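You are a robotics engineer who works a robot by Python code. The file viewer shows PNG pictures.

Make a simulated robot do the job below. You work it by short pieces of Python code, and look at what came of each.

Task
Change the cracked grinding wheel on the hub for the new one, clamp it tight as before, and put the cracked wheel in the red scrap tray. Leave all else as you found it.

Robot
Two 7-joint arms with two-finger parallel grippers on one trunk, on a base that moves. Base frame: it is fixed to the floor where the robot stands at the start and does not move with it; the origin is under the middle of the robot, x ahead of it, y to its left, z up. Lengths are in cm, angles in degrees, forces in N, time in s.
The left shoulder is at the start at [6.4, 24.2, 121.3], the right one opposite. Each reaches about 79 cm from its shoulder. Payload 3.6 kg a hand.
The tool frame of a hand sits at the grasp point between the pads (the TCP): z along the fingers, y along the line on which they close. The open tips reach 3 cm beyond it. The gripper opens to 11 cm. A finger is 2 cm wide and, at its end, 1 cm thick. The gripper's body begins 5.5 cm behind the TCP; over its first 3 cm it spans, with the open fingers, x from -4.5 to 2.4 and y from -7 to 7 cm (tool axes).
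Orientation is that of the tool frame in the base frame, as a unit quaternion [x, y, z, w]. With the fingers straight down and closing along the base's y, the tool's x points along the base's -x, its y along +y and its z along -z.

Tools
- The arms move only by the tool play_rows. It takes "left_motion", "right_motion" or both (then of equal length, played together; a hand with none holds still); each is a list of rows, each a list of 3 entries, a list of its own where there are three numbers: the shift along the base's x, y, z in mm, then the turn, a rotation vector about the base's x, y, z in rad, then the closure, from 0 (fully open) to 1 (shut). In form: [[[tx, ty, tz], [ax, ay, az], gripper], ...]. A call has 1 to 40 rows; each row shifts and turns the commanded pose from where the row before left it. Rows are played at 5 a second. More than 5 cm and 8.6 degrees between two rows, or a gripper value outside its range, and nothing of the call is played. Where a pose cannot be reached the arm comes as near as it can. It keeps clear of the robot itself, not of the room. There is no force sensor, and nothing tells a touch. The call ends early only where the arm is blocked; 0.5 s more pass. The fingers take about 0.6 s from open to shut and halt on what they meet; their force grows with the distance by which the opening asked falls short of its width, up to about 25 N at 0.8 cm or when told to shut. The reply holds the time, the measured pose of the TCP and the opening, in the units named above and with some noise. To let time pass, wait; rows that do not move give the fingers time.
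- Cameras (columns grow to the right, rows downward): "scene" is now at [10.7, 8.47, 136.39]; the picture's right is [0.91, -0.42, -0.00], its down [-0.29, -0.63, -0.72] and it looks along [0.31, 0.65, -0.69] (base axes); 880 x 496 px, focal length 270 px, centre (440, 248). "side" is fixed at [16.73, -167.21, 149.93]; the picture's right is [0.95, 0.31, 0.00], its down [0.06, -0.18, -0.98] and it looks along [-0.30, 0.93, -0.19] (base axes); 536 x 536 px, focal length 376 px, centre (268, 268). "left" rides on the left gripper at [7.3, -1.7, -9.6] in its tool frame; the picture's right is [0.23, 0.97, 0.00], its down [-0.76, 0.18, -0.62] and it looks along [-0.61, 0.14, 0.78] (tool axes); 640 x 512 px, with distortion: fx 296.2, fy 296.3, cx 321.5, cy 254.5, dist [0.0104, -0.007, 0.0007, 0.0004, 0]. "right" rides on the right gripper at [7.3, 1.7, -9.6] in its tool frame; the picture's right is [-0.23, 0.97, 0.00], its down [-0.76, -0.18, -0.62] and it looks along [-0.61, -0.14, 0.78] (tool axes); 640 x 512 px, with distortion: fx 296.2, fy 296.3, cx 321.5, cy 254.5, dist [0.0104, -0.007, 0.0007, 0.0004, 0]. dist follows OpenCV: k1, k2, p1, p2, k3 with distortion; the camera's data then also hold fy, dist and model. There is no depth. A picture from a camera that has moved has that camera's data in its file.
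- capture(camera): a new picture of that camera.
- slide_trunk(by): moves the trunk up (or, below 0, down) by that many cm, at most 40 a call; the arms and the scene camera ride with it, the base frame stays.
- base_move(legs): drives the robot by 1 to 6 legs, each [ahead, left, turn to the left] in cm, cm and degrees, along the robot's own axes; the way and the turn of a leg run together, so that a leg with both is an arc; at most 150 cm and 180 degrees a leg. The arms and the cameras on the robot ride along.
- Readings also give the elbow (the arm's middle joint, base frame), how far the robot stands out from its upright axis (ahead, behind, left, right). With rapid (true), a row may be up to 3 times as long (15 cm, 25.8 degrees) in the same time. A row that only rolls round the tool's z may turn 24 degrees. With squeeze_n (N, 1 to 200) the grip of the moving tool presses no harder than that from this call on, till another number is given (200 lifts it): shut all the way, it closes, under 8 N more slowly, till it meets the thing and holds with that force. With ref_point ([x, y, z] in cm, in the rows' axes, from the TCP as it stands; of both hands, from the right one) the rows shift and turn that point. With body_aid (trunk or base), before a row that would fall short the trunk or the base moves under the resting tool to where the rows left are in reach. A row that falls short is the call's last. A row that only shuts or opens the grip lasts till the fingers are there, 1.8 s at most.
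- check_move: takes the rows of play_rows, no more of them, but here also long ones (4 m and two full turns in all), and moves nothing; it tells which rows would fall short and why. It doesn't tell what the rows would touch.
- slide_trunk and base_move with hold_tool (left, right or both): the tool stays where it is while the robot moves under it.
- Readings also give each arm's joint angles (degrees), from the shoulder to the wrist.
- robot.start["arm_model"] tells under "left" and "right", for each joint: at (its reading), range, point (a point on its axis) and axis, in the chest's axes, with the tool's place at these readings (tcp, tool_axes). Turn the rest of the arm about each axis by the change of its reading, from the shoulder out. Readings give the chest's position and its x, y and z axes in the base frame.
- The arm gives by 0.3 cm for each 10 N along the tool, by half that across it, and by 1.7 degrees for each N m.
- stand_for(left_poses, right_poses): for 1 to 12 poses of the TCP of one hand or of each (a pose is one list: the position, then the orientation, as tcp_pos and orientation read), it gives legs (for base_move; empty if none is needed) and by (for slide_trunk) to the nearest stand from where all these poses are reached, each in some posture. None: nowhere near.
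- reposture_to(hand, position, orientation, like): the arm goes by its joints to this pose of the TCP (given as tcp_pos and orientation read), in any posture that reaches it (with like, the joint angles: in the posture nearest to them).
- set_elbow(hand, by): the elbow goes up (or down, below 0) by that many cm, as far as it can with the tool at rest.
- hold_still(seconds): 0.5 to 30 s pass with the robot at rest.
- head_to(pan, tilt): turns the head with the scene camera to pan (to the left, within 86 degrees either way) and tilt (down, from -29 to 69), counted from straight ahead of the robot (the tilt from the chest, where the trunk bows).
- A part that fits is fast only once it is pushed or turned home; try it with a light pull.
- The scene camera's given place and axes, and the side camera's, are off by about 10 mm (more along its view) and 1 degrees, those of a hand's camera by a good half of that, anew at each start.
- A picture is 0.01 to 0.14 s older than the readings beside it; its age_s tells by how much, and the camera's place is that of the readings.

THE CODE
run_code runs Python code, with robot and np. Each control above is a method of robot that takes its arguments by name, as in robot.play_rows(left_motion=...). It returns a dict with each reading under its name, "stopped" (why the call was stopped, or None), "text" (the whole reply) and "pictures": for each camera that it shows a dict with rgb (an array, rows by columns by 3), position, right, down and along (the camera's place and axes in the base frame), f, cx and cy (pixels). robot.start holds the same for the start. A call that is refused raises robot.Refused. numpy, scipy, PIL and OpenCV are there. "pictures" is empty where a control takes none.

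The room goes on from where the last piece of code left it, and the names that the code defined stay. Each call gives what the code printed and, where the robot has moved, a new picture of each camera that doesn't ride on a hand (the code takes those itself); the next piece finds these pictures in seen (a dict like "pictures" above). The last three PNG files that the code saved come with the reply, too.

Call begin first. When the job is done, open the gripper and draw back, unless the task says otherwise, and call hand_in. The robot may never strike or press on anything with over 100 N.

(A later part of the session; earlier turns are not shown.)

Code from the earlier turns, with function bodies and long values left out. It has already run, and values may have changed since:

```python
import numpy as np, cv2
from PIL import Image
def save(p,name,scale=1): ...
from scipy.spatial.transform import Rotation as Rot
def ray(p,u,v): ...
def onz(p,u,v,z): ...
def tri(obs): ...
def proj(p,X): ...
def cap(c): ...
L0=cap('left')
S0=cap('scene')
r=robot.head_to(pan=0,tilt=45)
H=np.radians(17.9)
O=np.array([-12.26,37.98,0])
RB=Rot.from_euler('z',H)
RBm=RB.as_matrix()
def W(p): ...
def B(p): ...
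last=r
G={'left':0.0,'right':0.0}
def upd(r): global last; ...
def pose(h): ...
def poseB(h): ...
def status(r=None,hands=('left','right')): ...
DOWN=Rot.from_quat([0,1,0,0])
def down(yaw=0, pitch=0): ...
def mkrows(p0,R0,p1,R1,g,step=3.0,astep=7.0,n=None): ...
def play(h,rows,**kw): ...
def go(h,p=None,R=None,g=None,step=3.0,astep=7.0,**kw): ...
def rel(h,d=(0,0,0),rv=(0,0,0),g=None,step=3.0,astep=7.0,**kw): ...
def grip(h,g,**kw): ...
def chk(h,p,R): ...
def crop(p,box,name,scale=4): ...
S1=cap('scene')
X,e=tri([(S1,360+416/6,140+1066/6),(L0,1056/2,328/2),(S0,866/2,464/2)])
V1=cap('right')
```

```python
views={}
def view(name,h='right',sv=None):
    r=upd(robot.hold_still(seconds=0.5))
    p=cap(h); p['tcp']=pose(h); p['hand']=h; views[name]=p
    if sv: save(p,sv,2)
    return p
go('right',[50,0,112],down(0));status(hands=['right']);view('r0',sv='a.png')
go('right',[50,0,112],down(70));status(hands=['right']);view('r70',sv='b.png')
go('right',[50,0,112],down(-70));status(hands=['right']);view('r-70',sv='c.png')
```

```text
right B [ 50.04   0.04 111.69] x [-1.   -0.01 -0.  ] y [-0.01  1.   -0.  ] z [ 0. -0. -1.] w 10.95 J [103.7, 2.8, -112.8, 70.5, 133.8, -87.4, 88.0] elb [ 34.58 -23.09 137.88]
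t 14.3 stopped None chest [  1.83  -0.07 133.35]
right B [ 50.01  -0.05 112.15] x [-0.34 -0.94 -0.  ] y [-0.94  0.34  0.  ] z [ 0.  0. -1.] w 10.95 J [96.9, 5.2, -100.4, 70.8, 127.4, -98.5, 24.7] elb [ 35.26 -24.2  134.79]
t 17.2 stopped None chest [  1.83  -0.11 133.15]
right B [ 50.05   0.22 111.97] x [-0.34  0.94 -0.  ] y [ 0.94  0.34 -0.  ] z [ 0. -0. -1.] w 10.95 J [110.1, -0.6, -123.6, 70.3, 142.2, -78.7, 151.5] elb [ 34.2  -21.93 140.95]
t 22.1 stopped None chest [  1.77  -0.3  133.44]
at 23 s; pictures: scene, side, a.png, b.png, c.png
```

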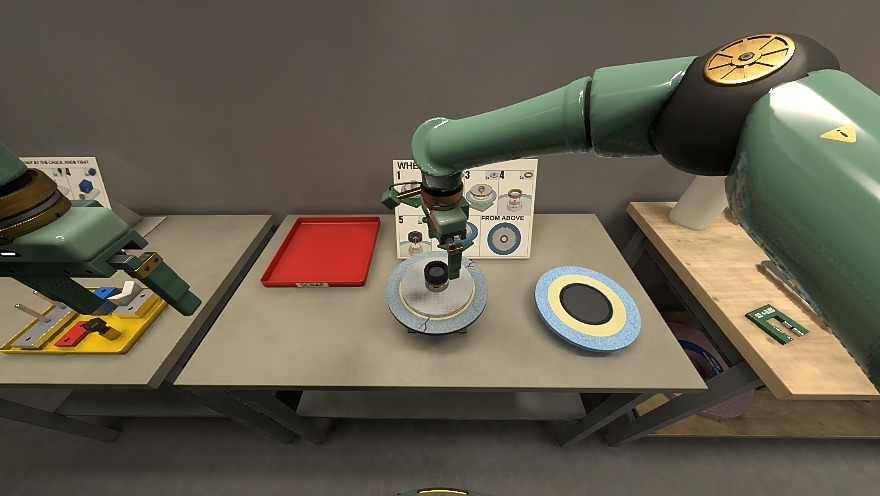

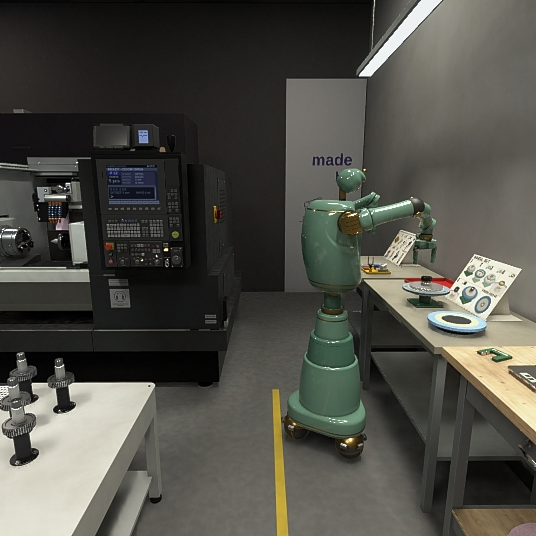

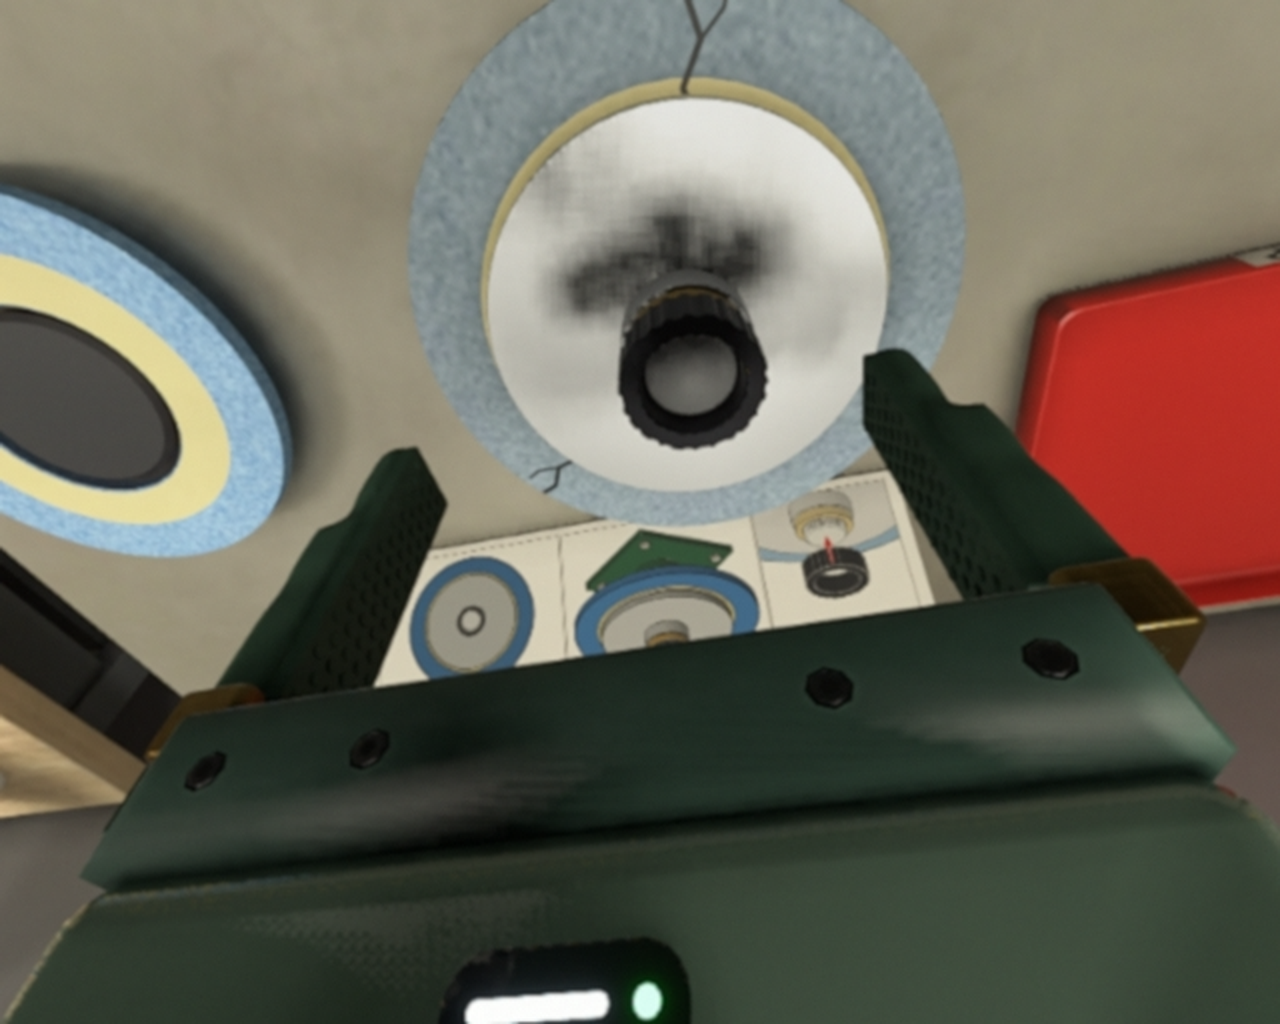

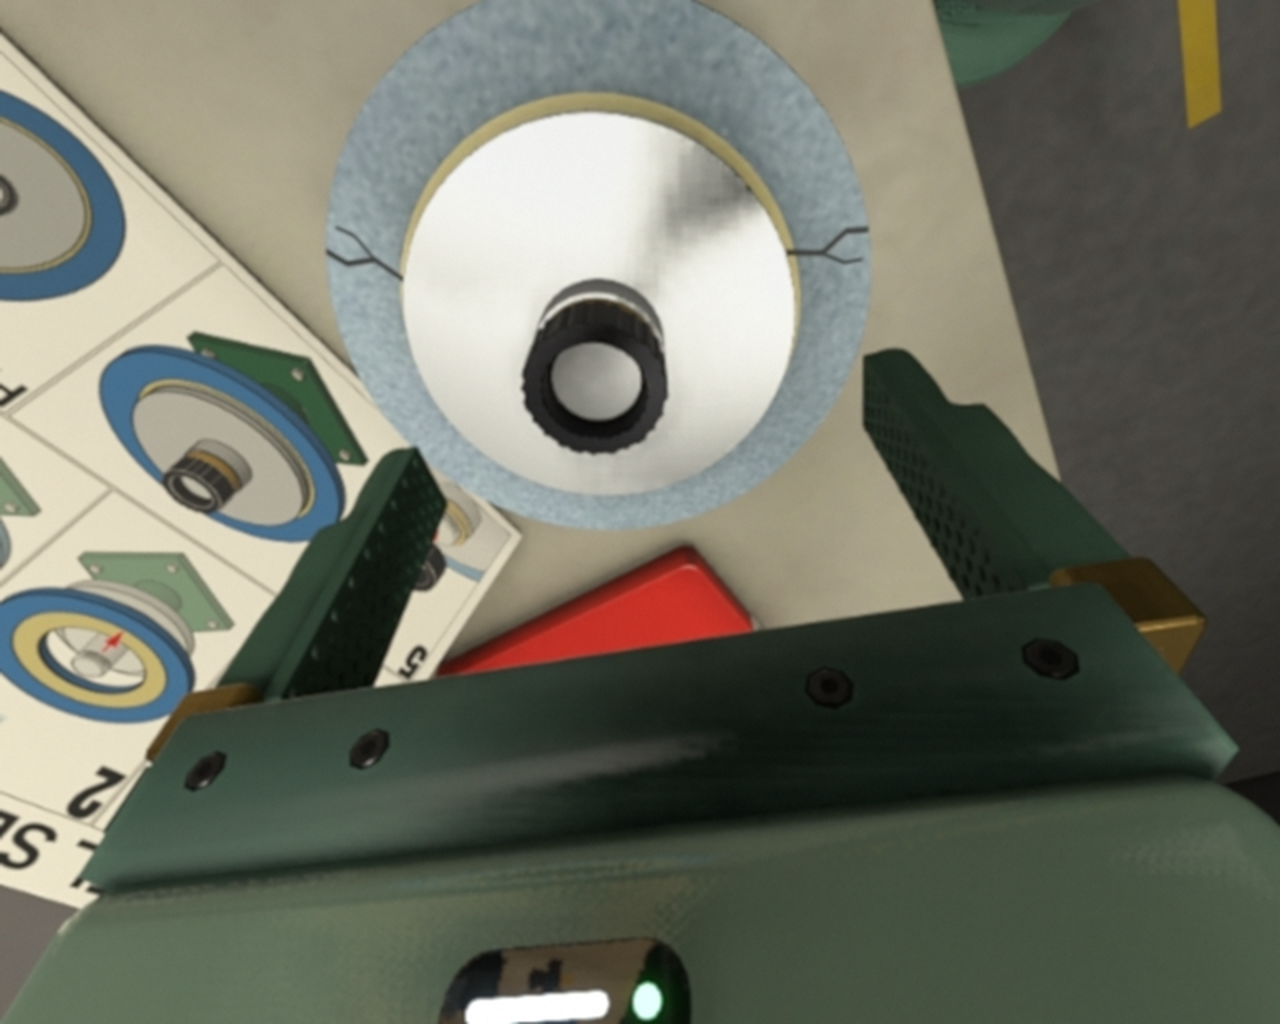

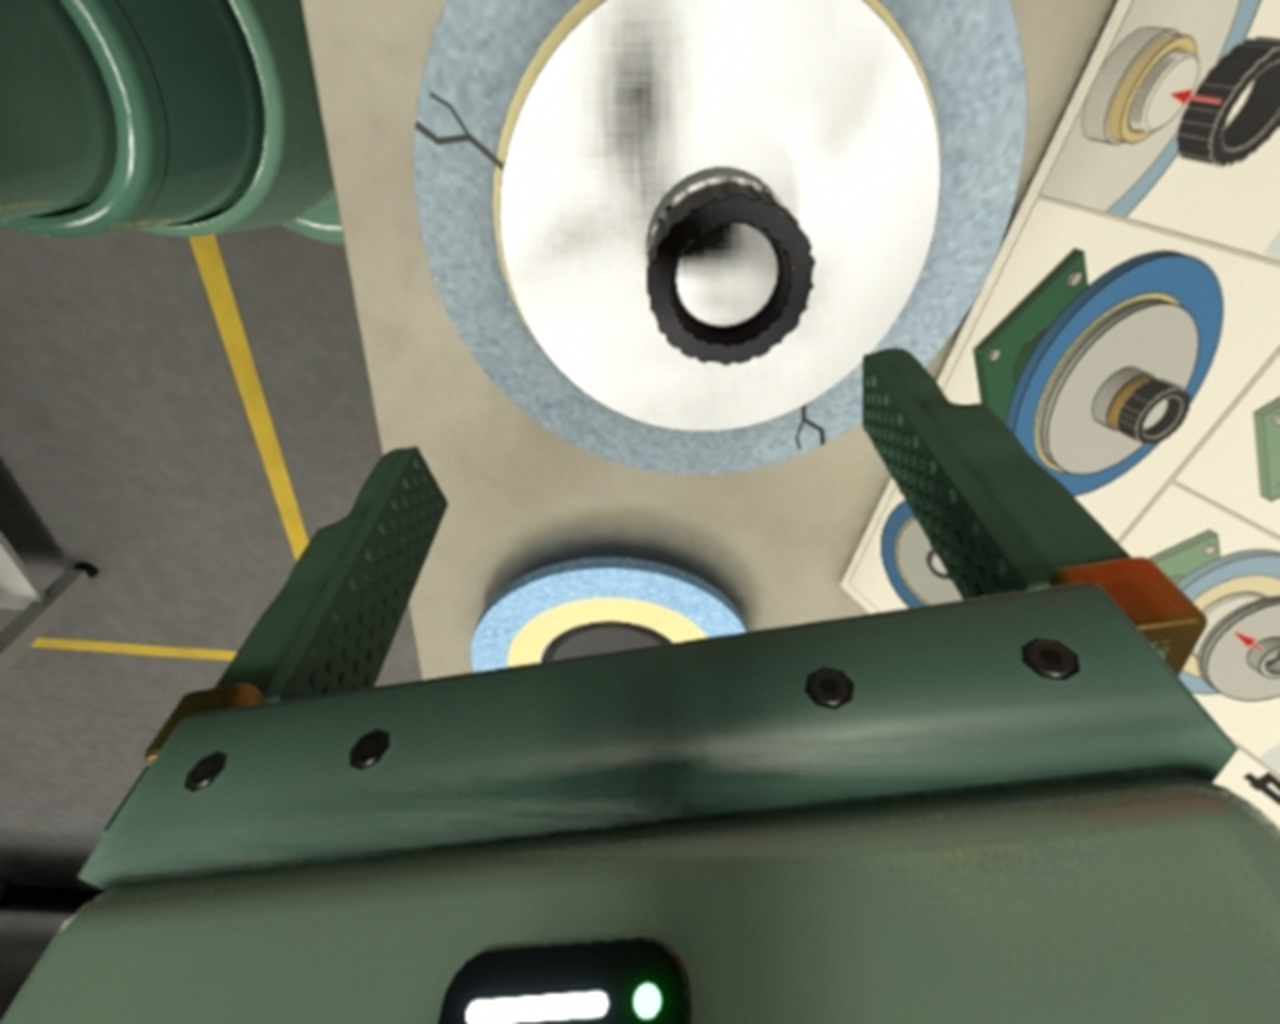

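```python
go('right',[48,-14,114],down(30));view('r30')
print(chk('right',[43,-19,103],down(60,40)))
go('right',[43,-19,103],down(60,40));status(hands=['right']);view('rs1',sv='a.png')
```

```text
every row is in reach
right B [ 42.99 -18.89 102.72] x [-0.38 -0.66 -0.65] y [-0.86  0.5  -0.  ] z [ 0.33  0.56 -0.76] w 10.95 J [71.4, 62.3, -95.7, 115.3, 83.3, -37.2, 3.6] elb [ 19.61 -50.83 127.21]
t 28.5 stopped None chest [  1.76  -0.35 133.49]
at 29 s; pictures: scene, side, a.png
```

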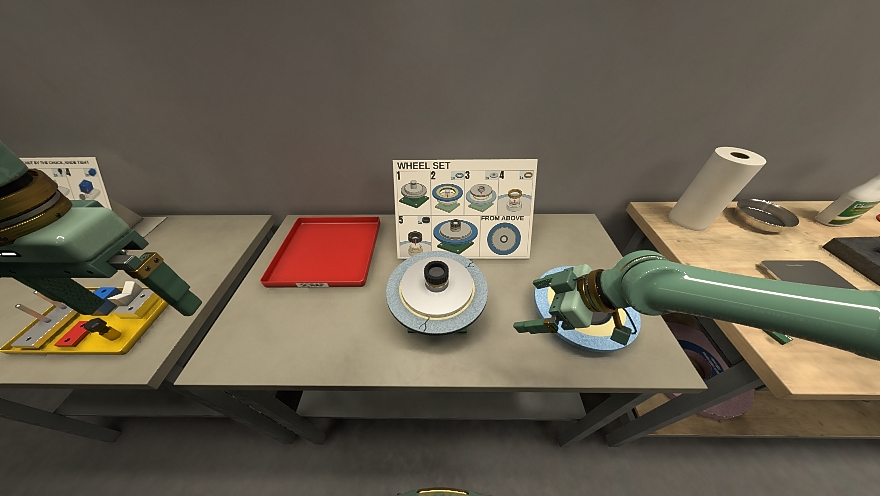

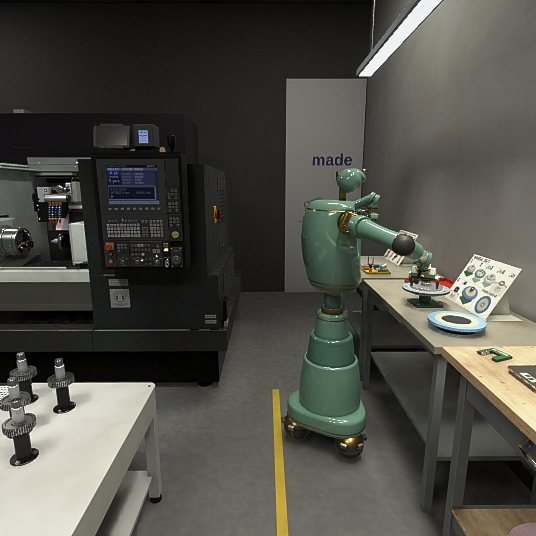

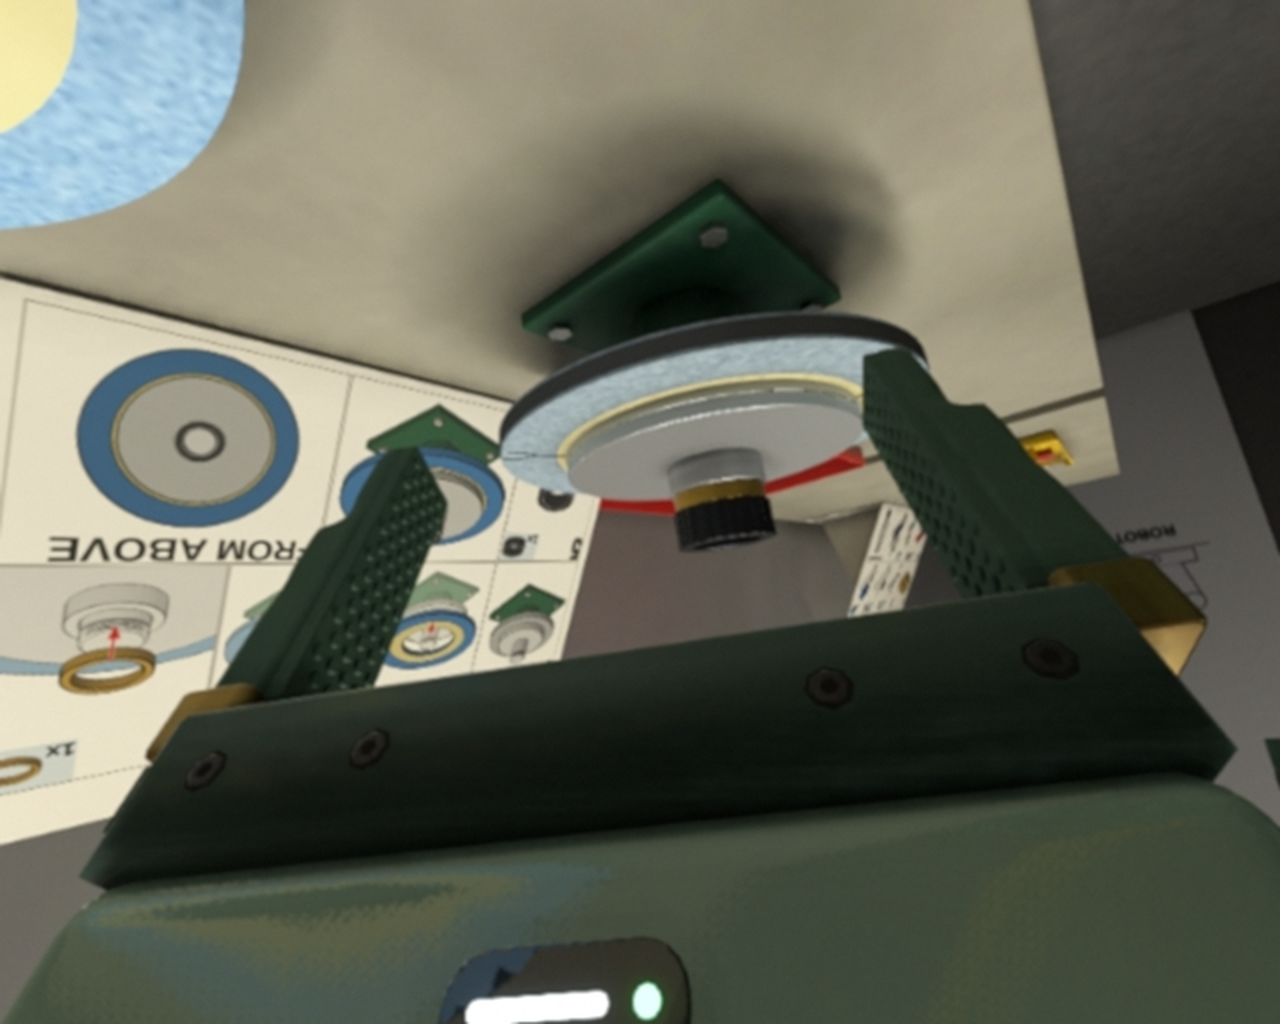

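```python
from scipy.optimize import least_squares
from scipy.ndimage import map_coordinates, gaussian_filter
V1['hand']='right'; views['V1']=V1
CAL={'right':np.zeros(6),'left':np.zeros(6)}
def corr(p,c=None):
    # returns camera in bench frame with mount correction
    if c is None: c=CAL.get(p.get('hand'),np.zeros(6))
    M=np.stack([p['right'],p['down'],p['along']],1)
    u,s,vt=np.linalg.svd(M);M=u@vt
    q=dict(p); q['position']=B(np.array(p['position'])+M@c[:3])
    M2=RBm.T@M@Rot.from_rotvec(c[3:]).as_matrix()
    q['right'],q['down'],q['along']=M2[:,0],M2[:,1],M2[:,2]
    return q
def h2(U,V,s=2): return ((U+.5)/s-.5,(V+.5)/s-.5)
feat={'A':{'V1':(898,122),'r0':(701,37),'r70':(824,252),'r-70':(468,137)},
'Bc':{'V1':(716,470),'r0':(556,468),'r70':(371,257),'r-70':(805,421),'rs1':(536,455)},
'S':{'r0':(691,374),'r70':(597,380),'r-70':(727,273)},
'C1':{'V1':(505,553),'r-70':(840,583)},
'C2':{'r0':(890,470),'r70':(522,536)}}
X0={}
for k,o in feat.items():
    X0[k],e=tri([(corr(views[v]),*h2(*uv)) for v,uv in o.items()]);print(k,X0[k],e)
keys=list(feat)
def res(x):
    c=x[:6];out=[c[:3]/0.5,c[3:]/0.01]
    for i,k in enumerate(keys):
        for v,uv in feat[k].items():
            out.append((proj(corr(views[v],c),x[6+3*i:9+3*i])[0]-h2(*uv))/1.0)
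    return np.concatenate(out)
s=least_squares(res,np.concatenate([np.zeros(6)]+[X0[k] for k in keys]))
print(s.x[:3],np.degrees(s.x[3:6]),s.x[6:].reshape(-1,3),s.fun)
CAL['right']=s.x[:6]
crop(views['rs1'],(300,180,420,300),'a.png',9)
save(views['r30'],'b.png',2)
```

```text
A [43.24  3.56 95.48] [0.3, 0.11, 0.31, 0.27]
Bc [59.55 -6.93 95.01] [0.22, 0.08, 0.39, 0.31, 0.1]
S [ 52.94   1.34 100.71] [0.13, 0.16, 0.24]
C1 [ 70.78 -27.5   85.54] [0.27, 0.27]
C2 [69.51 13.04 87.99] [0.16, 0.16]
[ 0.13 -0.11 -0.29] [0.26 0.17 0.2 ] [[ 42.99   3.93  94.75]
 [ 59.58  -6.79  94.61]
 [ 53.11   1.53  99.78]
 [ 71.27 -27.66  84.71]
 [ 70.53  13.98  86.13]] [ 0.25 -0.23 -0.58  0.46  0.3   0.35  0.26  0.28 -0.33 -0.71 -0.34  0.25
  0.32  0.07  0.1  -0.34  0.37  0.01 -0.07  0.18 -0.35  0.28 -0.35  0.08
  0.43 -0.94 -0.37  0.3   0.23  0.6   0.05 -0.28  0.16  0.2  -0.01 -0.01
 -0.01  0.01]
at 29 s; pictures: a.png, b.png
```

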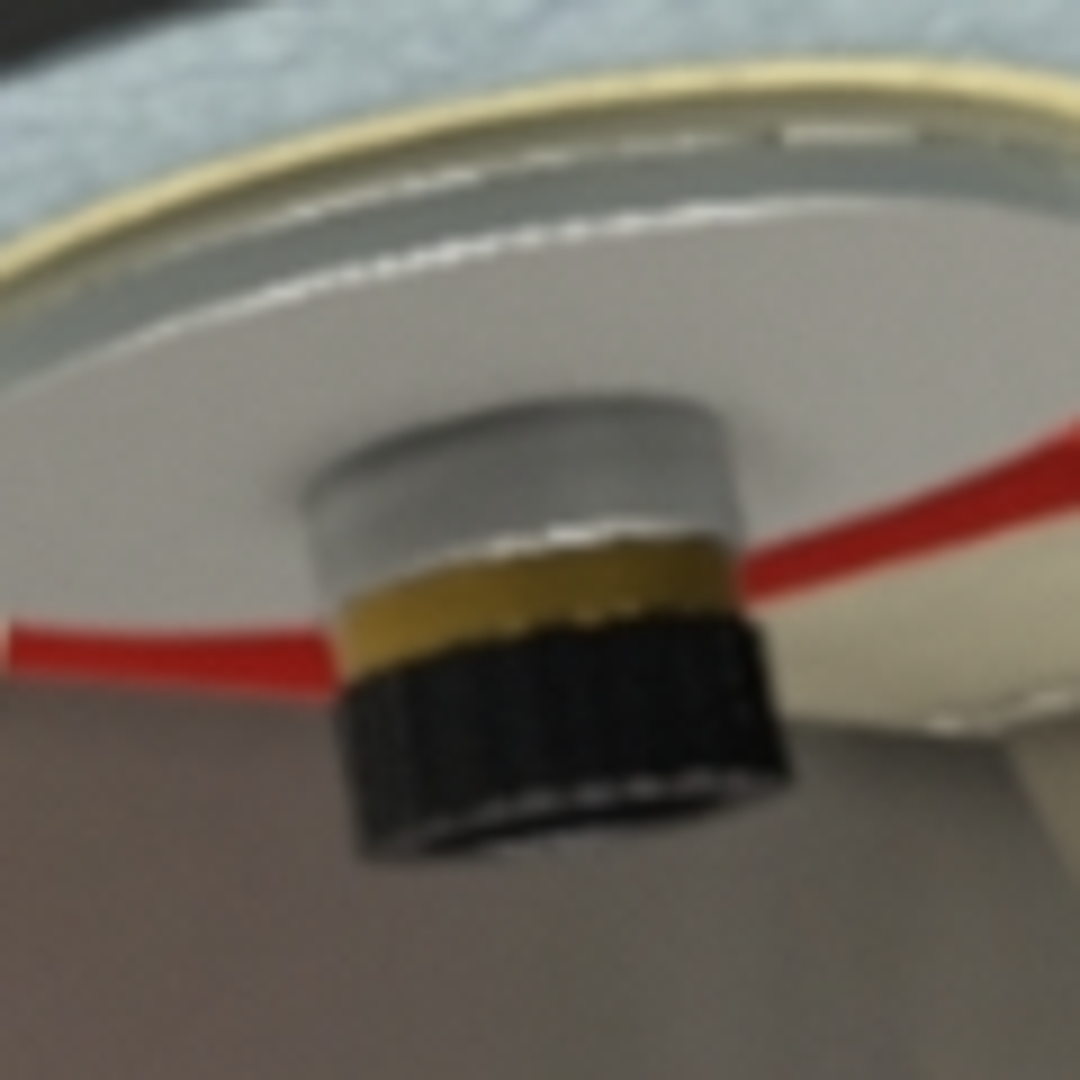

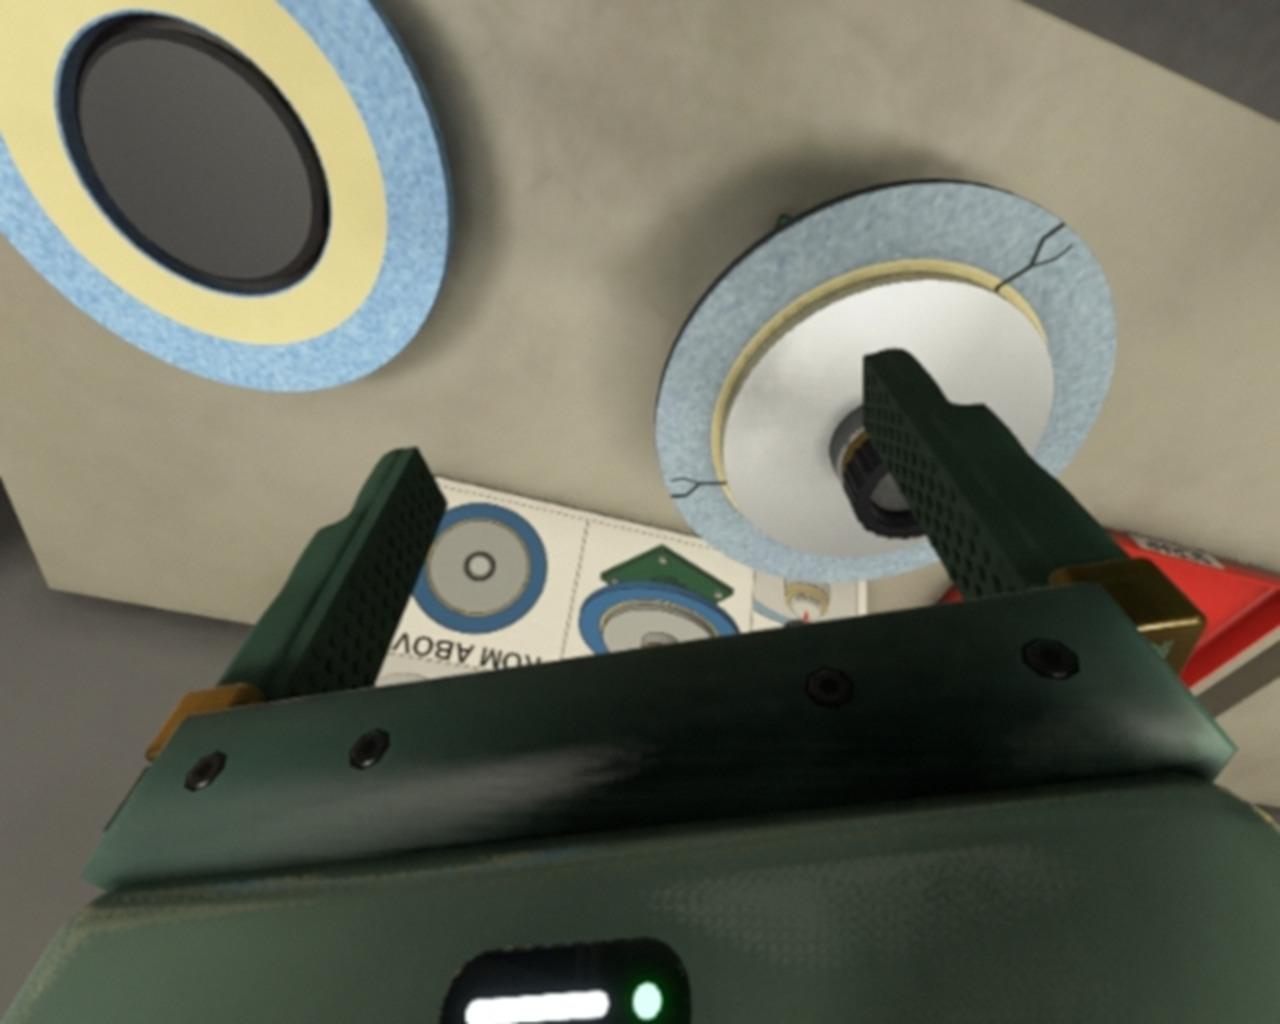

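```python
mk=np.zeros((512,640),np.uint8)
for poly in [[(380,440),(424,440),(455,500),(385,695),(205,695),(305,520),(342,505)],[(855,347),(908,340),(953,395),(993,397),(1133,552),(1215,620),(955,608),(855,433)],[(0,725),(1280,550),(1280,1024),(0,1024)]]:
    cv2.fillPoly(mk,[(np.array(poly)/2).astype(np.int32)],1)
MASK={'right':mk,'left':mk[:,::-1].copy()}
def circ(c,r,n=90,a0=0,a1=360):
    a=np.radians(np.linspace(a0,a1,n,endpoint=False))
    return np.stack([c[0]+r*np.cos(a),c[1]+r*np.sin(a),np.full(n,c[2])],1)
def overlay(p,circles,name,box=None,scale=2,pts=None):
    q=corr(p); im=Image.fromarray(p['rgb'])
    if box is None: box=(0,0,im.width,im.height)
    im=im.crop(box); im=np.array(im.resize((int(im.width*scale),int(im.height*scale)),Image.BICUBIC))
    cols=[(255,0,0),(0,255,0),(0,80,255),(255,0,255),(0,255,255),(255,128,0)]
    for i,(c,r) in enumerate(circles):
        uv=(proj(q,circ(c,r,72))-box[:2]+.5)*scale-.5
        for u,v in uv:
            if abs(u)<5000 and abs(v)<5000: cv2.circle(im,(int(round(u)),int(round(v))),1 if scale<4 else 2,cols[i%6],-1)
    if pts is not None:
        for u,v in (np.array(pts)-box[:2]+.5)*scale-.5: cv2.circle(im,(int(round(u)),int(round(v))),2,(255,255,0),-1)
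    Image.fromarray(im).save(name)
def chan(p,kind):
    im=p['rgb'].astype(float)
    if kind=='yb': f=(im[...,0]+im[...,1])/2-im[...,2]
    elif kind=='br': f=im[...,2]-im[...,0]
    else: f=im.mean(2)
    return gaussian_filter(f,0.7)
def edges(p,c,r,kind,sign,w=5,n=90,thr=3,mask=True,far=False):
    # sign: +1 if channel rises going outward
    q=corr(p); f=chan(p,kind)
    P=circ(c,r,n); a=proj(q,P); b=proj(q,circ(c,r*1.02,n)); t=np.roll(a,-1,0)-np.roll(a,1,0)
    nn=np.stack([t[:,1],-t[:,0]],1); nn/=np.linalg.norm(nn,axis=1)[:,None]; nn*=np.sign(((b-a)*nn).sum(1))[:,None]
    s=np.arange(-w,w+.01,.25);out=[]
    for i in range(n):
        if (P[i]-q['position'])@q['along']<2: continue
        if far and (P[i]-c)[:2]@(q['position']-P[i])[:2]>0: continue
        L=a[i]+s[:,None]*nn[i]
        if L.min()<2 or L[:,0].max()>f.shape[1]-3 or L[:,1].max()>f.shape[0]-3: continue
        if mask is True:
            if p.get('hand') in MASK and MASK[p['hand']][L[:,1].astype(int),L[:,0].astype(int)].any(): continue
        elif mask is not False and mask[L[:,1].astype(int),L[:,0].astype(int)].any(): continue
        g=np.gradient(map_coordinates(f,[L[:,1],L[:,0]],order=3,mode='nearest',prefilter=False),.25)*sign
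        k=g.argmax()
        if g[k]<thr or k in(0,len(s)-1): continue
        out.append(L[k])
    return np.array(out).reshape(-1,2)
def rays(q,uv):
    uv=np.array(uv,float).reshape(-1,1,2)
    if q.get('dist') is not None:
        K=np.array([[q['f'],0,q['cx']],[0,q.get('fy',q['f']),q['cy']],[0,0,1]])
        xy=cv2.undistortPoints(uv,K,np.array(q['dist']))[:,0]
    else: xy=(uv[:,0]-[q['cx'],q['cy']])/q['f']
    return xy[:,:1]*q['right']+xy[:,1:]*q['down']+q['along']
def planepts(q,uv,z):
    d=rays(q,uv); return q['position']+d*((z-q['position'][2])/d[:,2])[:,None]
def cres(q,uv,c,r):
    P=planepts(q,uv,c[2]); a=np.arctan2(P[:,1]-c[1],P[:,0]-c[0])
    f=lambda a:proj(q,np.stack([c[0]+r*np.cos(a),c[1]+r*np.sin(a),np.full(len(a),c[2])],1))
    u0=f(a);t=f(a+1e-3)-u0;t/=np.linalg.norm(t,axis=1)[:,None];d=uv-u0
    return d[:,0]*t[:,1]-d[:,1]*t[:,0]
def P2(v,U,V,z,s=2): return planepts(corr(views[v] if isinstance(v,str) else v),[h2(U,V,s)],z)[0]
hub=np.array([53.1,1.5])
for U,V in [(408,260),(965,220),(690,525)]: print('wheel',np.linalg.norm(P2('r0',U,V,94.7)[:2]-hub))
for U,V in [(481,280),(690,76)]: print('blot',np.linalg.norm(P2('r0',U,V,94.7)[:2]-hub))
for U,V in [(488,290),(690,97),(690,491)]: print('flange',np.linalg.norm(P2('r0',U,V,96)[:2]-hub))
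for z in [87,88,89]:
    print(z,P2('V1',275,412,z),P2('r30',198,152,z))
```

```text
wheel 12.387583516786828
wheel 12.321464289973617
wheel 12.231344116849014
blot 9.265822686368155
blot 9.242152883405833
flange 8.70804979570099
flange 8.699394846064845
flange 8.737645749265512
87 [ 52.28 -37.76  87.  ] [ 51.77 -37.62  87.  ]
88 [ 51.9  -36.95  88.  ] [ 51.47 -37.05  88.  ]
89 [ 51.52 -36.15  89.  ] [ 51.17 -36.47  89.  ]
at 29 s; pictures: none, as the robot has not moved
```

```python
par=dict(hx=53.1,hy=1.5,wz=94.7,wr=12.3,br=9.25,fz=96.0,fr=8.7,nx=51.6,ny=-37.1,nz=88.0,nr=12.5,nbr=9.25,nir=6.3,wx=53.1,wy=1.5)
def items(P):
    return {'w':((P['wx'],P['wy'],P['wz']),P['wr']),'b':((P['wx'],P['wy'],P['wz']),P['br']),'f':((P['hx'],P['hy'],P['fz']),P['fr']),
     'n':((P['nx'],P['ny'],P['nz']),P['nr']),'nb':((P['nx'],P['ny'],P['nz']),P['nbr']),'ni':((P['nx'],P['ny'],P['nz']),P['nir'])}
spec={'w':('br',-1,True),'b':('yb',-1,False),'n':('br',-1,True),'nb':('yb',-1,False),'ni':('yb',1,False),'f':('yb',1,False)}
vs=['V1','r0','r70','r-70','r30','rs1']
pk=list(par)
for it,w in enumerate([6,3,2.5]):
    I=items(par);E=[]
    for v in vs:
        for k,(kind,sg,far) in spec.items():
            if k=='f' and v in('rs1','r30','V1'): continue
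            e=edges(views[v],np.array(I[k][0]),I[k][1],kind,sg,w=w,far=far and not (k=='w' and v in('r0','r70','r-70')))
            if len(e)>4:E.append((v,k,e))
    def res(x):
        c=x[:6];P=dict(zip(pk,x[6:6+len(pk)]));I=items(P);dv=x[6+len(pk):].reshape(-1,6)
        out=[c[:3]/0.5,c[3:]/0.01,(dv[:,:3]/0.04).ravel(),(dv[:,3:]/0.0015).ravel(),[(P['wx']-P['hx'])/.1,(P['wy']-P['hy'])/.1]]
        Q={v:corr(views[v],c+dv[i]) for i,v in enumerate(vs)}
        for v,k,e in E: out.append(cres(Q[v],e,np.array(I[k][0]),I[k][1])/1.0)
        for k in ['A','Bc']:
            X,_=tri([(Q[v],*h2(*uv)) for v,uv in feat[k].items()]);X[2]=P['wz']
            for v,uv in feat[k].items(): out.append((proj(Q[v],X)[0]-h2(*uv))/0.7)
        return np.concatenate(out)
    s=least_squares(res,np.concatenate([CAL['right'],[par[k] for k in pk],np.zeros(6*len(vs))]),loss='soft_l1',f_scale=1.0,max_nfev=30)
    CAL['right']=s.x[:6];par=dict(zip(pk,s.x[6:6+len(pk)]))
    print(s.x[:3],np.degrees(s.x[3:6]),{k:round(float(v),2) for k,v in par.items()},np.sqrt(np.mean(s.fun**2)))
print(s.x[6+len(pk):].reshape(-1,6)*[1,1,1,57,57,57])
overlay(views['V1'],list(items(par).values()),'a.png')
hx,hy=par['hx'],par['hy']
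overlay(views['rs1'],[((hx,hy,par['fz']),2.6),((hx,hy,98),2.6),((hx,hy,99),2.6),((hx,hy,101.2),2.6),((hx,hy,par['fz']),par['fr'])],'b.png',(300,180,420,300),9)
overlay(views['r70'],[((hx,hy,101.2),2.6),((hx,hy,100),1.7),((hx,hy,101.2),1.8)],'c.png',(240,120,360,240),9)
```

```text
[ 0.05 -0.51 -0.21] [-0.04  0.46 -0.17] {'hx': 53.1, 'hy': 1.53, 'wz': 94.36, 'wr': 12.42, 'br': 9.35, 'fz': 95.04, 'fr': 8.87, 'nx': 52.18, 'ny': -36.45, 'nz': 88.92, 'nr': 12.47, 'nbr': 9.28, 'nir': 6.48, 'wx': 53.07, 'wy': 1.5} 0.7987481454128788
[ 0.05 -0.46 -0.29] [-0.09  0.47 -0.13] {'hx': 53.1, 'hy': 1.54, 'wz': 94.48, 'wr': 12.41, 'br': 9.34, 'fz': 95.16, 'fr': 8.86, 'nx': 52.18, 'ny': -36.42, 'nz': 89.04, 'nr': 12.45, 'nbr': 9.27, 'nir': 6.48, 'wx': 53.08, 'wy': 1.51} 0.6669080459325648
[ 0.03 -0.45 -0.34] [-0.16  0.5  -0.11] {'hx': 53.11, 'hy': 1.53, 'wz': 94.51, 'wr': 12.43, 'br': 9.33, 'fz': 95.22, 'fr': 8.86, 'nx': 52.19, 'ny': -36.41, 'nz': 89.11, 'nr': 12.45, 'nbr': 9.27, 'nir': 6.48, 'wx': 53.08, 'wy': 1.51} 0.5721671902847517
[[-0.   -0.01  0.03  0.02  0.03  0.03]
 [ 0.   -0.02 -0.02 -0.    0.02  0.04]
 [ 0.01 -0.    0.01 -0.02  0.03  0.01]
 [ 0.01 -0.    0.01  0.   -0.01  0.03]
 [ 0.    0.02 -0.03 -0.01  0.   -0.09]
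 [-0.02  0.01 -0.    0.   -0.09 -0.05]]
at 29 s; pictures: a.png, b.png, c.png
```

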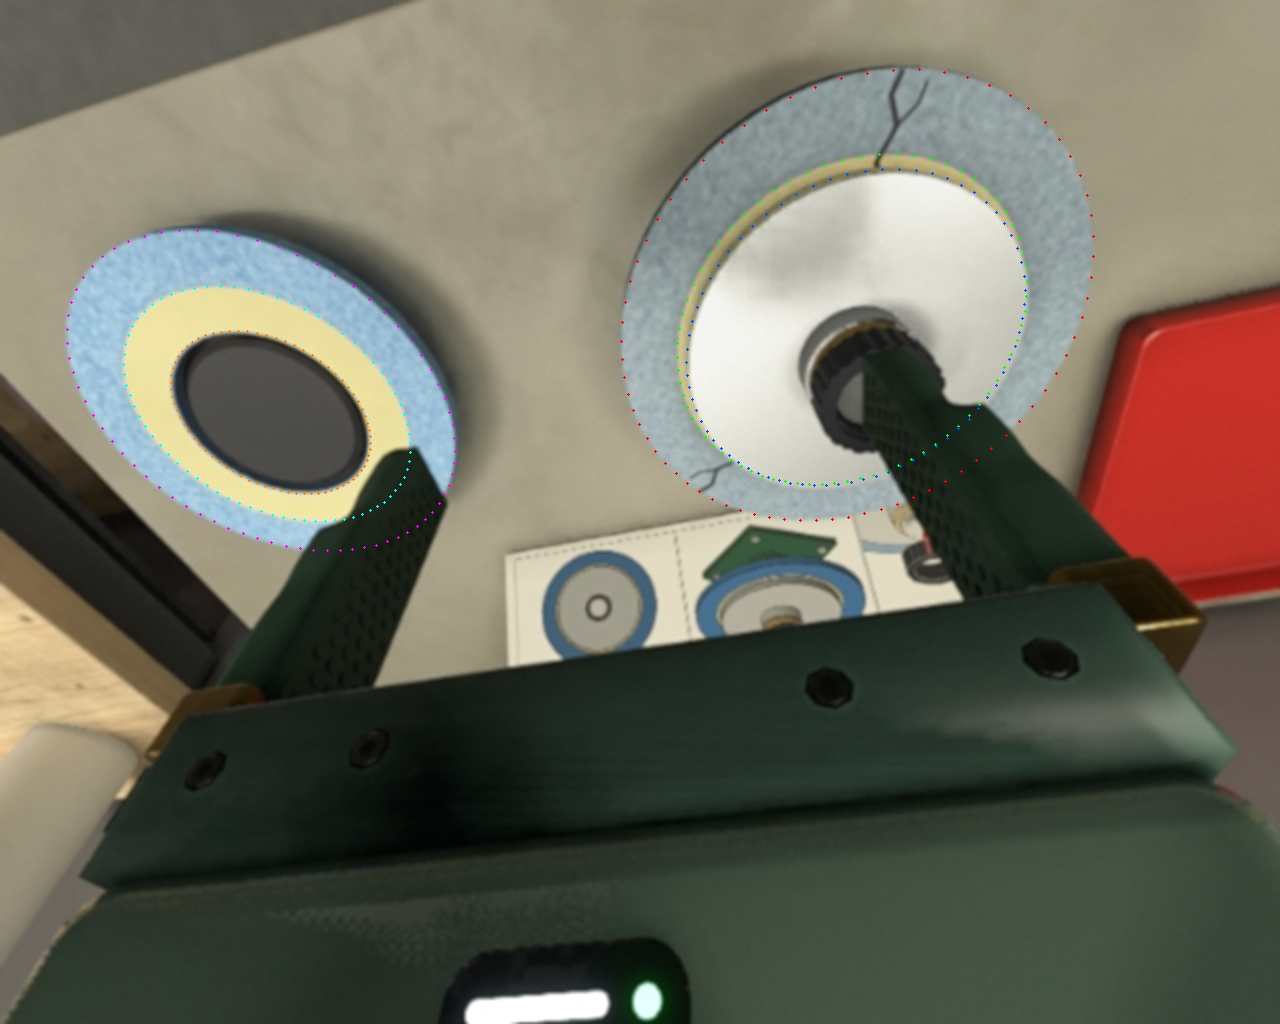

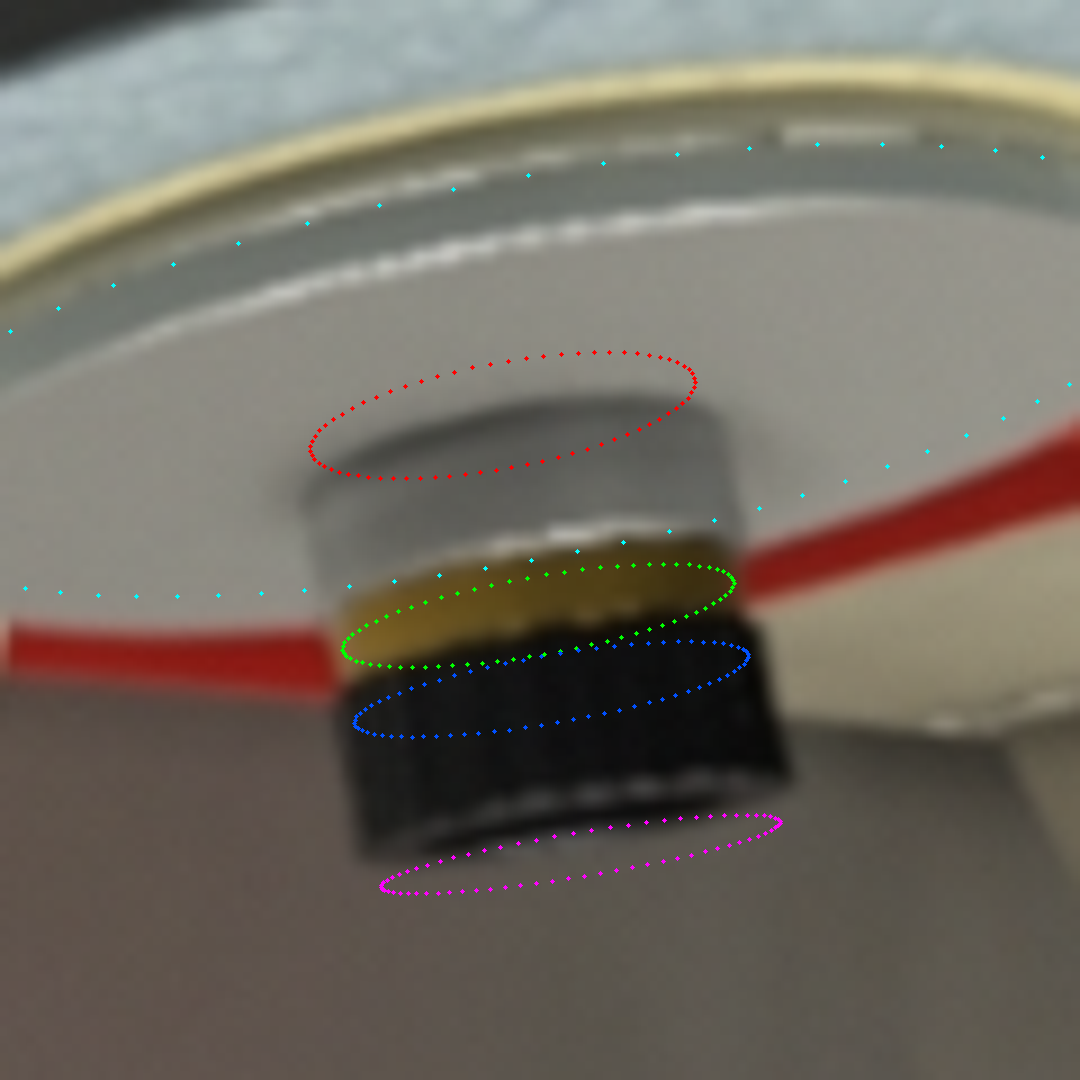

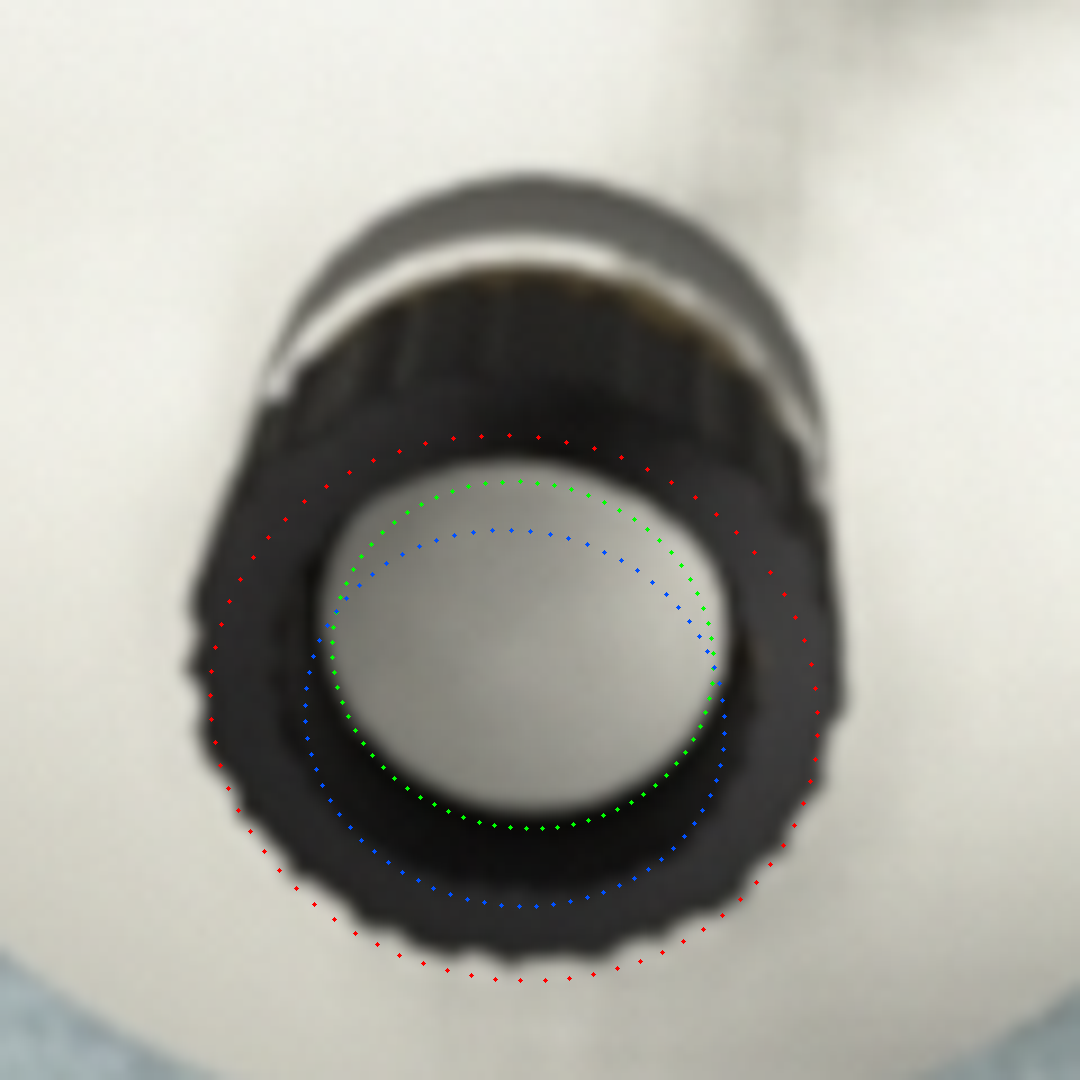

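```python
def toolproj(p,pts):
    tp,tR=p['tcp']; return proj(corr(p),[B(tp+tR.apply(x)) for x in pts])
p=views['r0']
print(toolproj(p,[[1,5.475,3],[-1,5.475,3],[1,-5.475,3],[-1,-5.475,3],[0.75,5.475,3],[-0.75,5.475,3],[0.75,-5.475,3],[-0.75,-5.475,3]])*2+.5)
go('right',[43,-19,108],down(30,30))
go('right',[42,-16,100],down(-50,35));status(hands=['right'])
for i in range(3):
    upd(robot.hold_still(seconds=0.5));print(poseB('right')[0],B(last['chest position']))
view('rn1',sv='a.png')
```

```text
[[859.14 358.64]
 [859.07 432.27]
 [416.5  449.21]
 [449.73 509.27]
 [859.13 368.56]
 [859.07 423.74]
 [420.95 457.25]
 [445.85 502.26]]
right B [ 41.82 -15.86  99.8 ] x [-0.53  0.63 -0.57] y [0.76 0.65 0.  ] z [ 0.37 -0.44 -0.82] w 10.95 J [12.6, -5.8, -27.6, 109.1, 15.9, -138.1, 114.8] elb [ 11.62 -20.01 103.48]
t 34.9 stopped None chest [  1.78  -0.27 133.4 ]
[ 41.81 -15.88  99.79] [  1.79  -0.29 133.4 ]
[ 41.82 -15.88  99.79] [  1.78  -0.3  133.4 ]
[ 41.82 -15.89  99.79] [  1.78  -0.3  133.4 ]
at 37 s; pictures: scene, side, a.png
```

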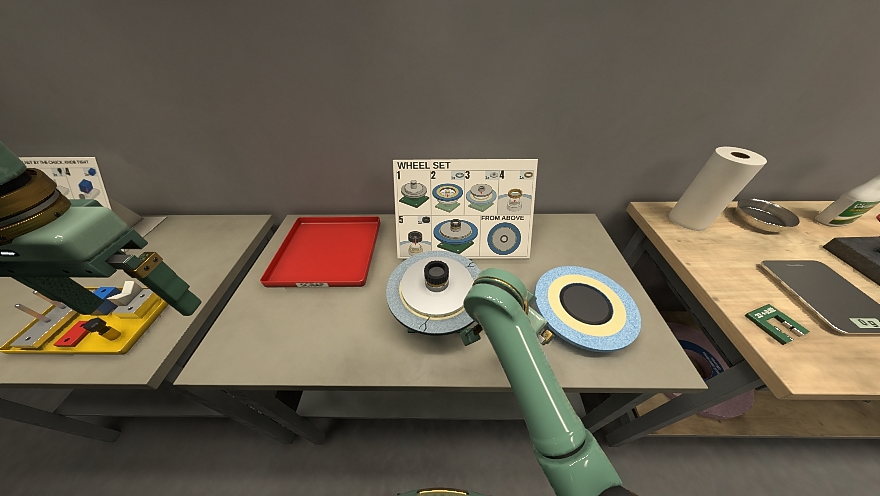

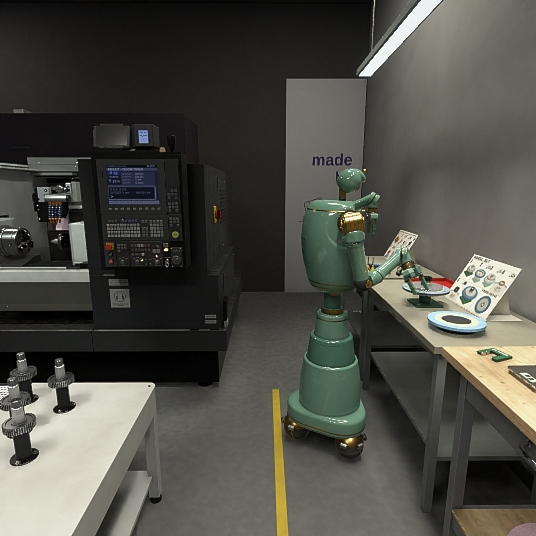

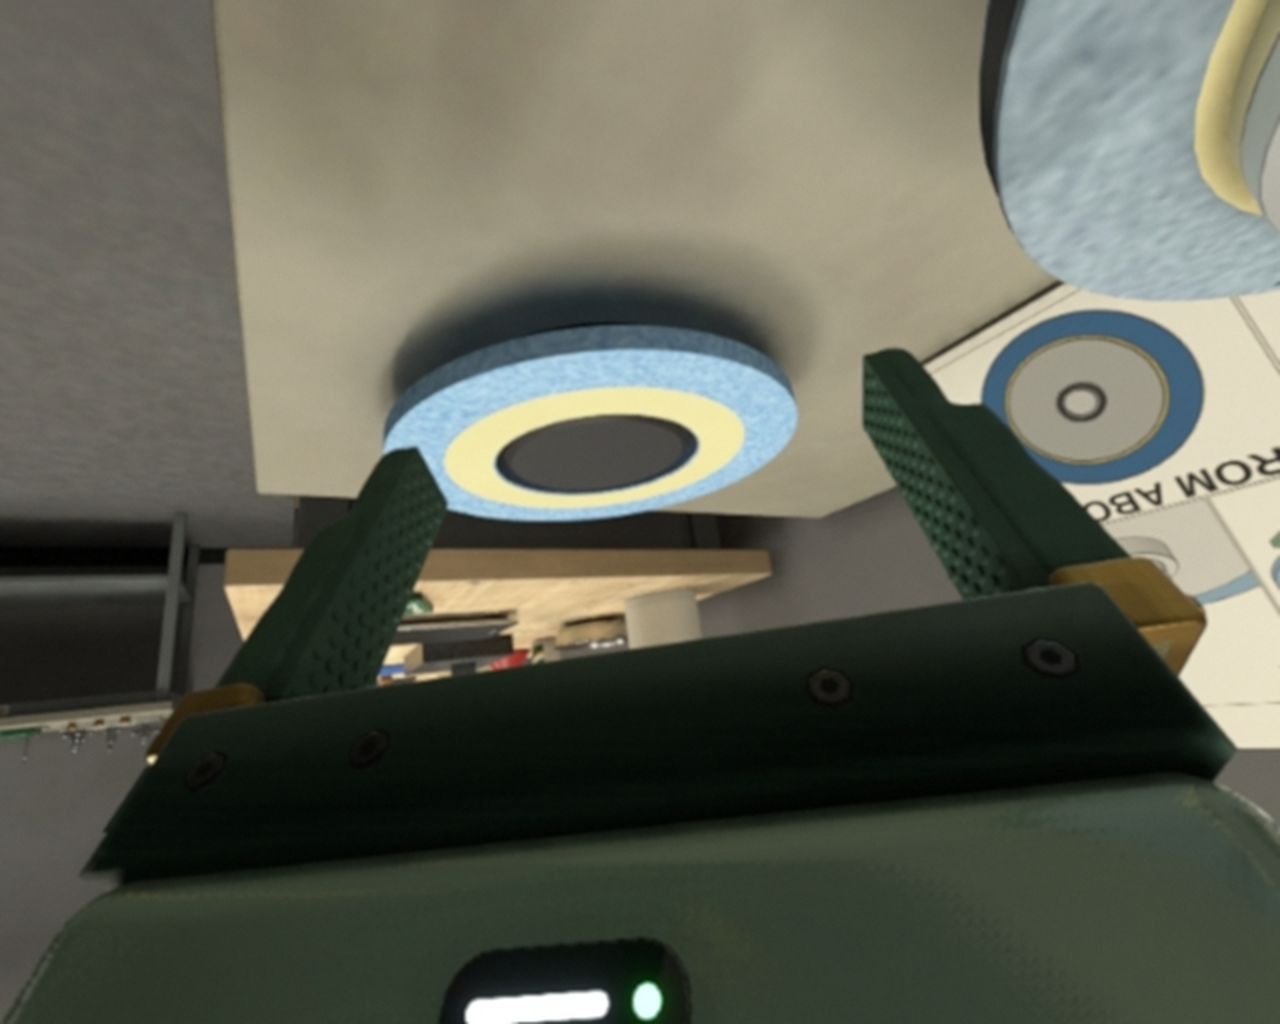

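```python
nx,ny,nz=par['nx'],par['ny'],par['nz']
overlay(views['rn1'],[((nx,ny,nz),12.45),((nx,ny,nz-2),12.45),((nx,ny,nz),6.35),((nx,ny,85),8)],'a.png',(180,130,410,280),5)
overlay(views['rs1'],[((hx,hy,94.5),12.45),((hx,hy,92.5),12.45),((hx,hy,95.8),8.75)],'b.png',(240,80,480,280),5)
overlay(views['r30'],[((nx,ny,nz),6.35),((nx,ny,nz-.3),5.7)],'c.png',(10,0,190,170),6)
Q=lambda v:corr(views[v])
print('table far right corner',tri([(Q('rn1'),*h2(819,517)),(Q('r30'),*h2(50,588))]))
for z in [84.5,85,85.5]:
    print(z,P2('rn1',257,492,z),P2('rn1',214,0,z),P2('rs1',1030,0,z),P2('rs1',1101,385,z),P2('V1',0,135,z),P2('V1',420,0,z),P2('r70',933,0,z),P2('r-70',300,0,z),P2('r-70',420,680,z))
go('right',[43,-17,112],down(0,10));status(hands=['right'])
```

```text
table far right corner (array([ 94.93, -57.14,  84.71]), [0.1, 0.1])
84.5 [ 33.47 -57.56  84.5 ] [ 33.44 -19.73  84.5 ] [33.29 -3.73 84.5 ] [33.14 60.05 84.5 ] [ 33.27 -44.43  84.5 ] [ 33.35 -17.51  84.5 ] [33.09 -0.2  84.5 ] [33.03  7.05 84.5 ] [ 33.02 -47.15  84.5 ]
85 [ 33.53 -56.17  85.  ] [ 33.49 -19.35  85.  ] [33.34 -4.33 85.  ] [33.19 57.9  85.  ] [ 33.32 -43.97  85.  ] [ 33.4  -17.37  85.  ] [33.26 -0.29 85.  ] [33.25  7.07 85.  ] [ 33.23 -46.4   85.  ]
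85.5 [ 33.59 -54.78  85.5 ] [ 33.55 -18.98  85.5 ] [33.39 -4.94 85.5 ] [33.25 55.74 85.5 ] [ 33.37 -43.51  85.5 ] [ 33.45 -17.24  85.5 ] [33.43 -0.38 85.5 ] [33.46  7.08 85.5 ] [ 33.45 -45.65  85.5 ]
right B [ 42.32 -16.19 105.09] x [-0.82  0.41 -0.41] y [ 0.47  0.88 -0.05] z [ 0.34 -0.23 -0.91] w 10.95 J [18.0, -8.0, -19.4, 117.4, 46.7, -161.1, 104.2] elb [ 14.49 -19.32 104.42]
t 38.5 stopped None chest [  1.77  -0.3  133.45]
at 38 s; pictures: scene, side, a.png, b.png, c.png
```

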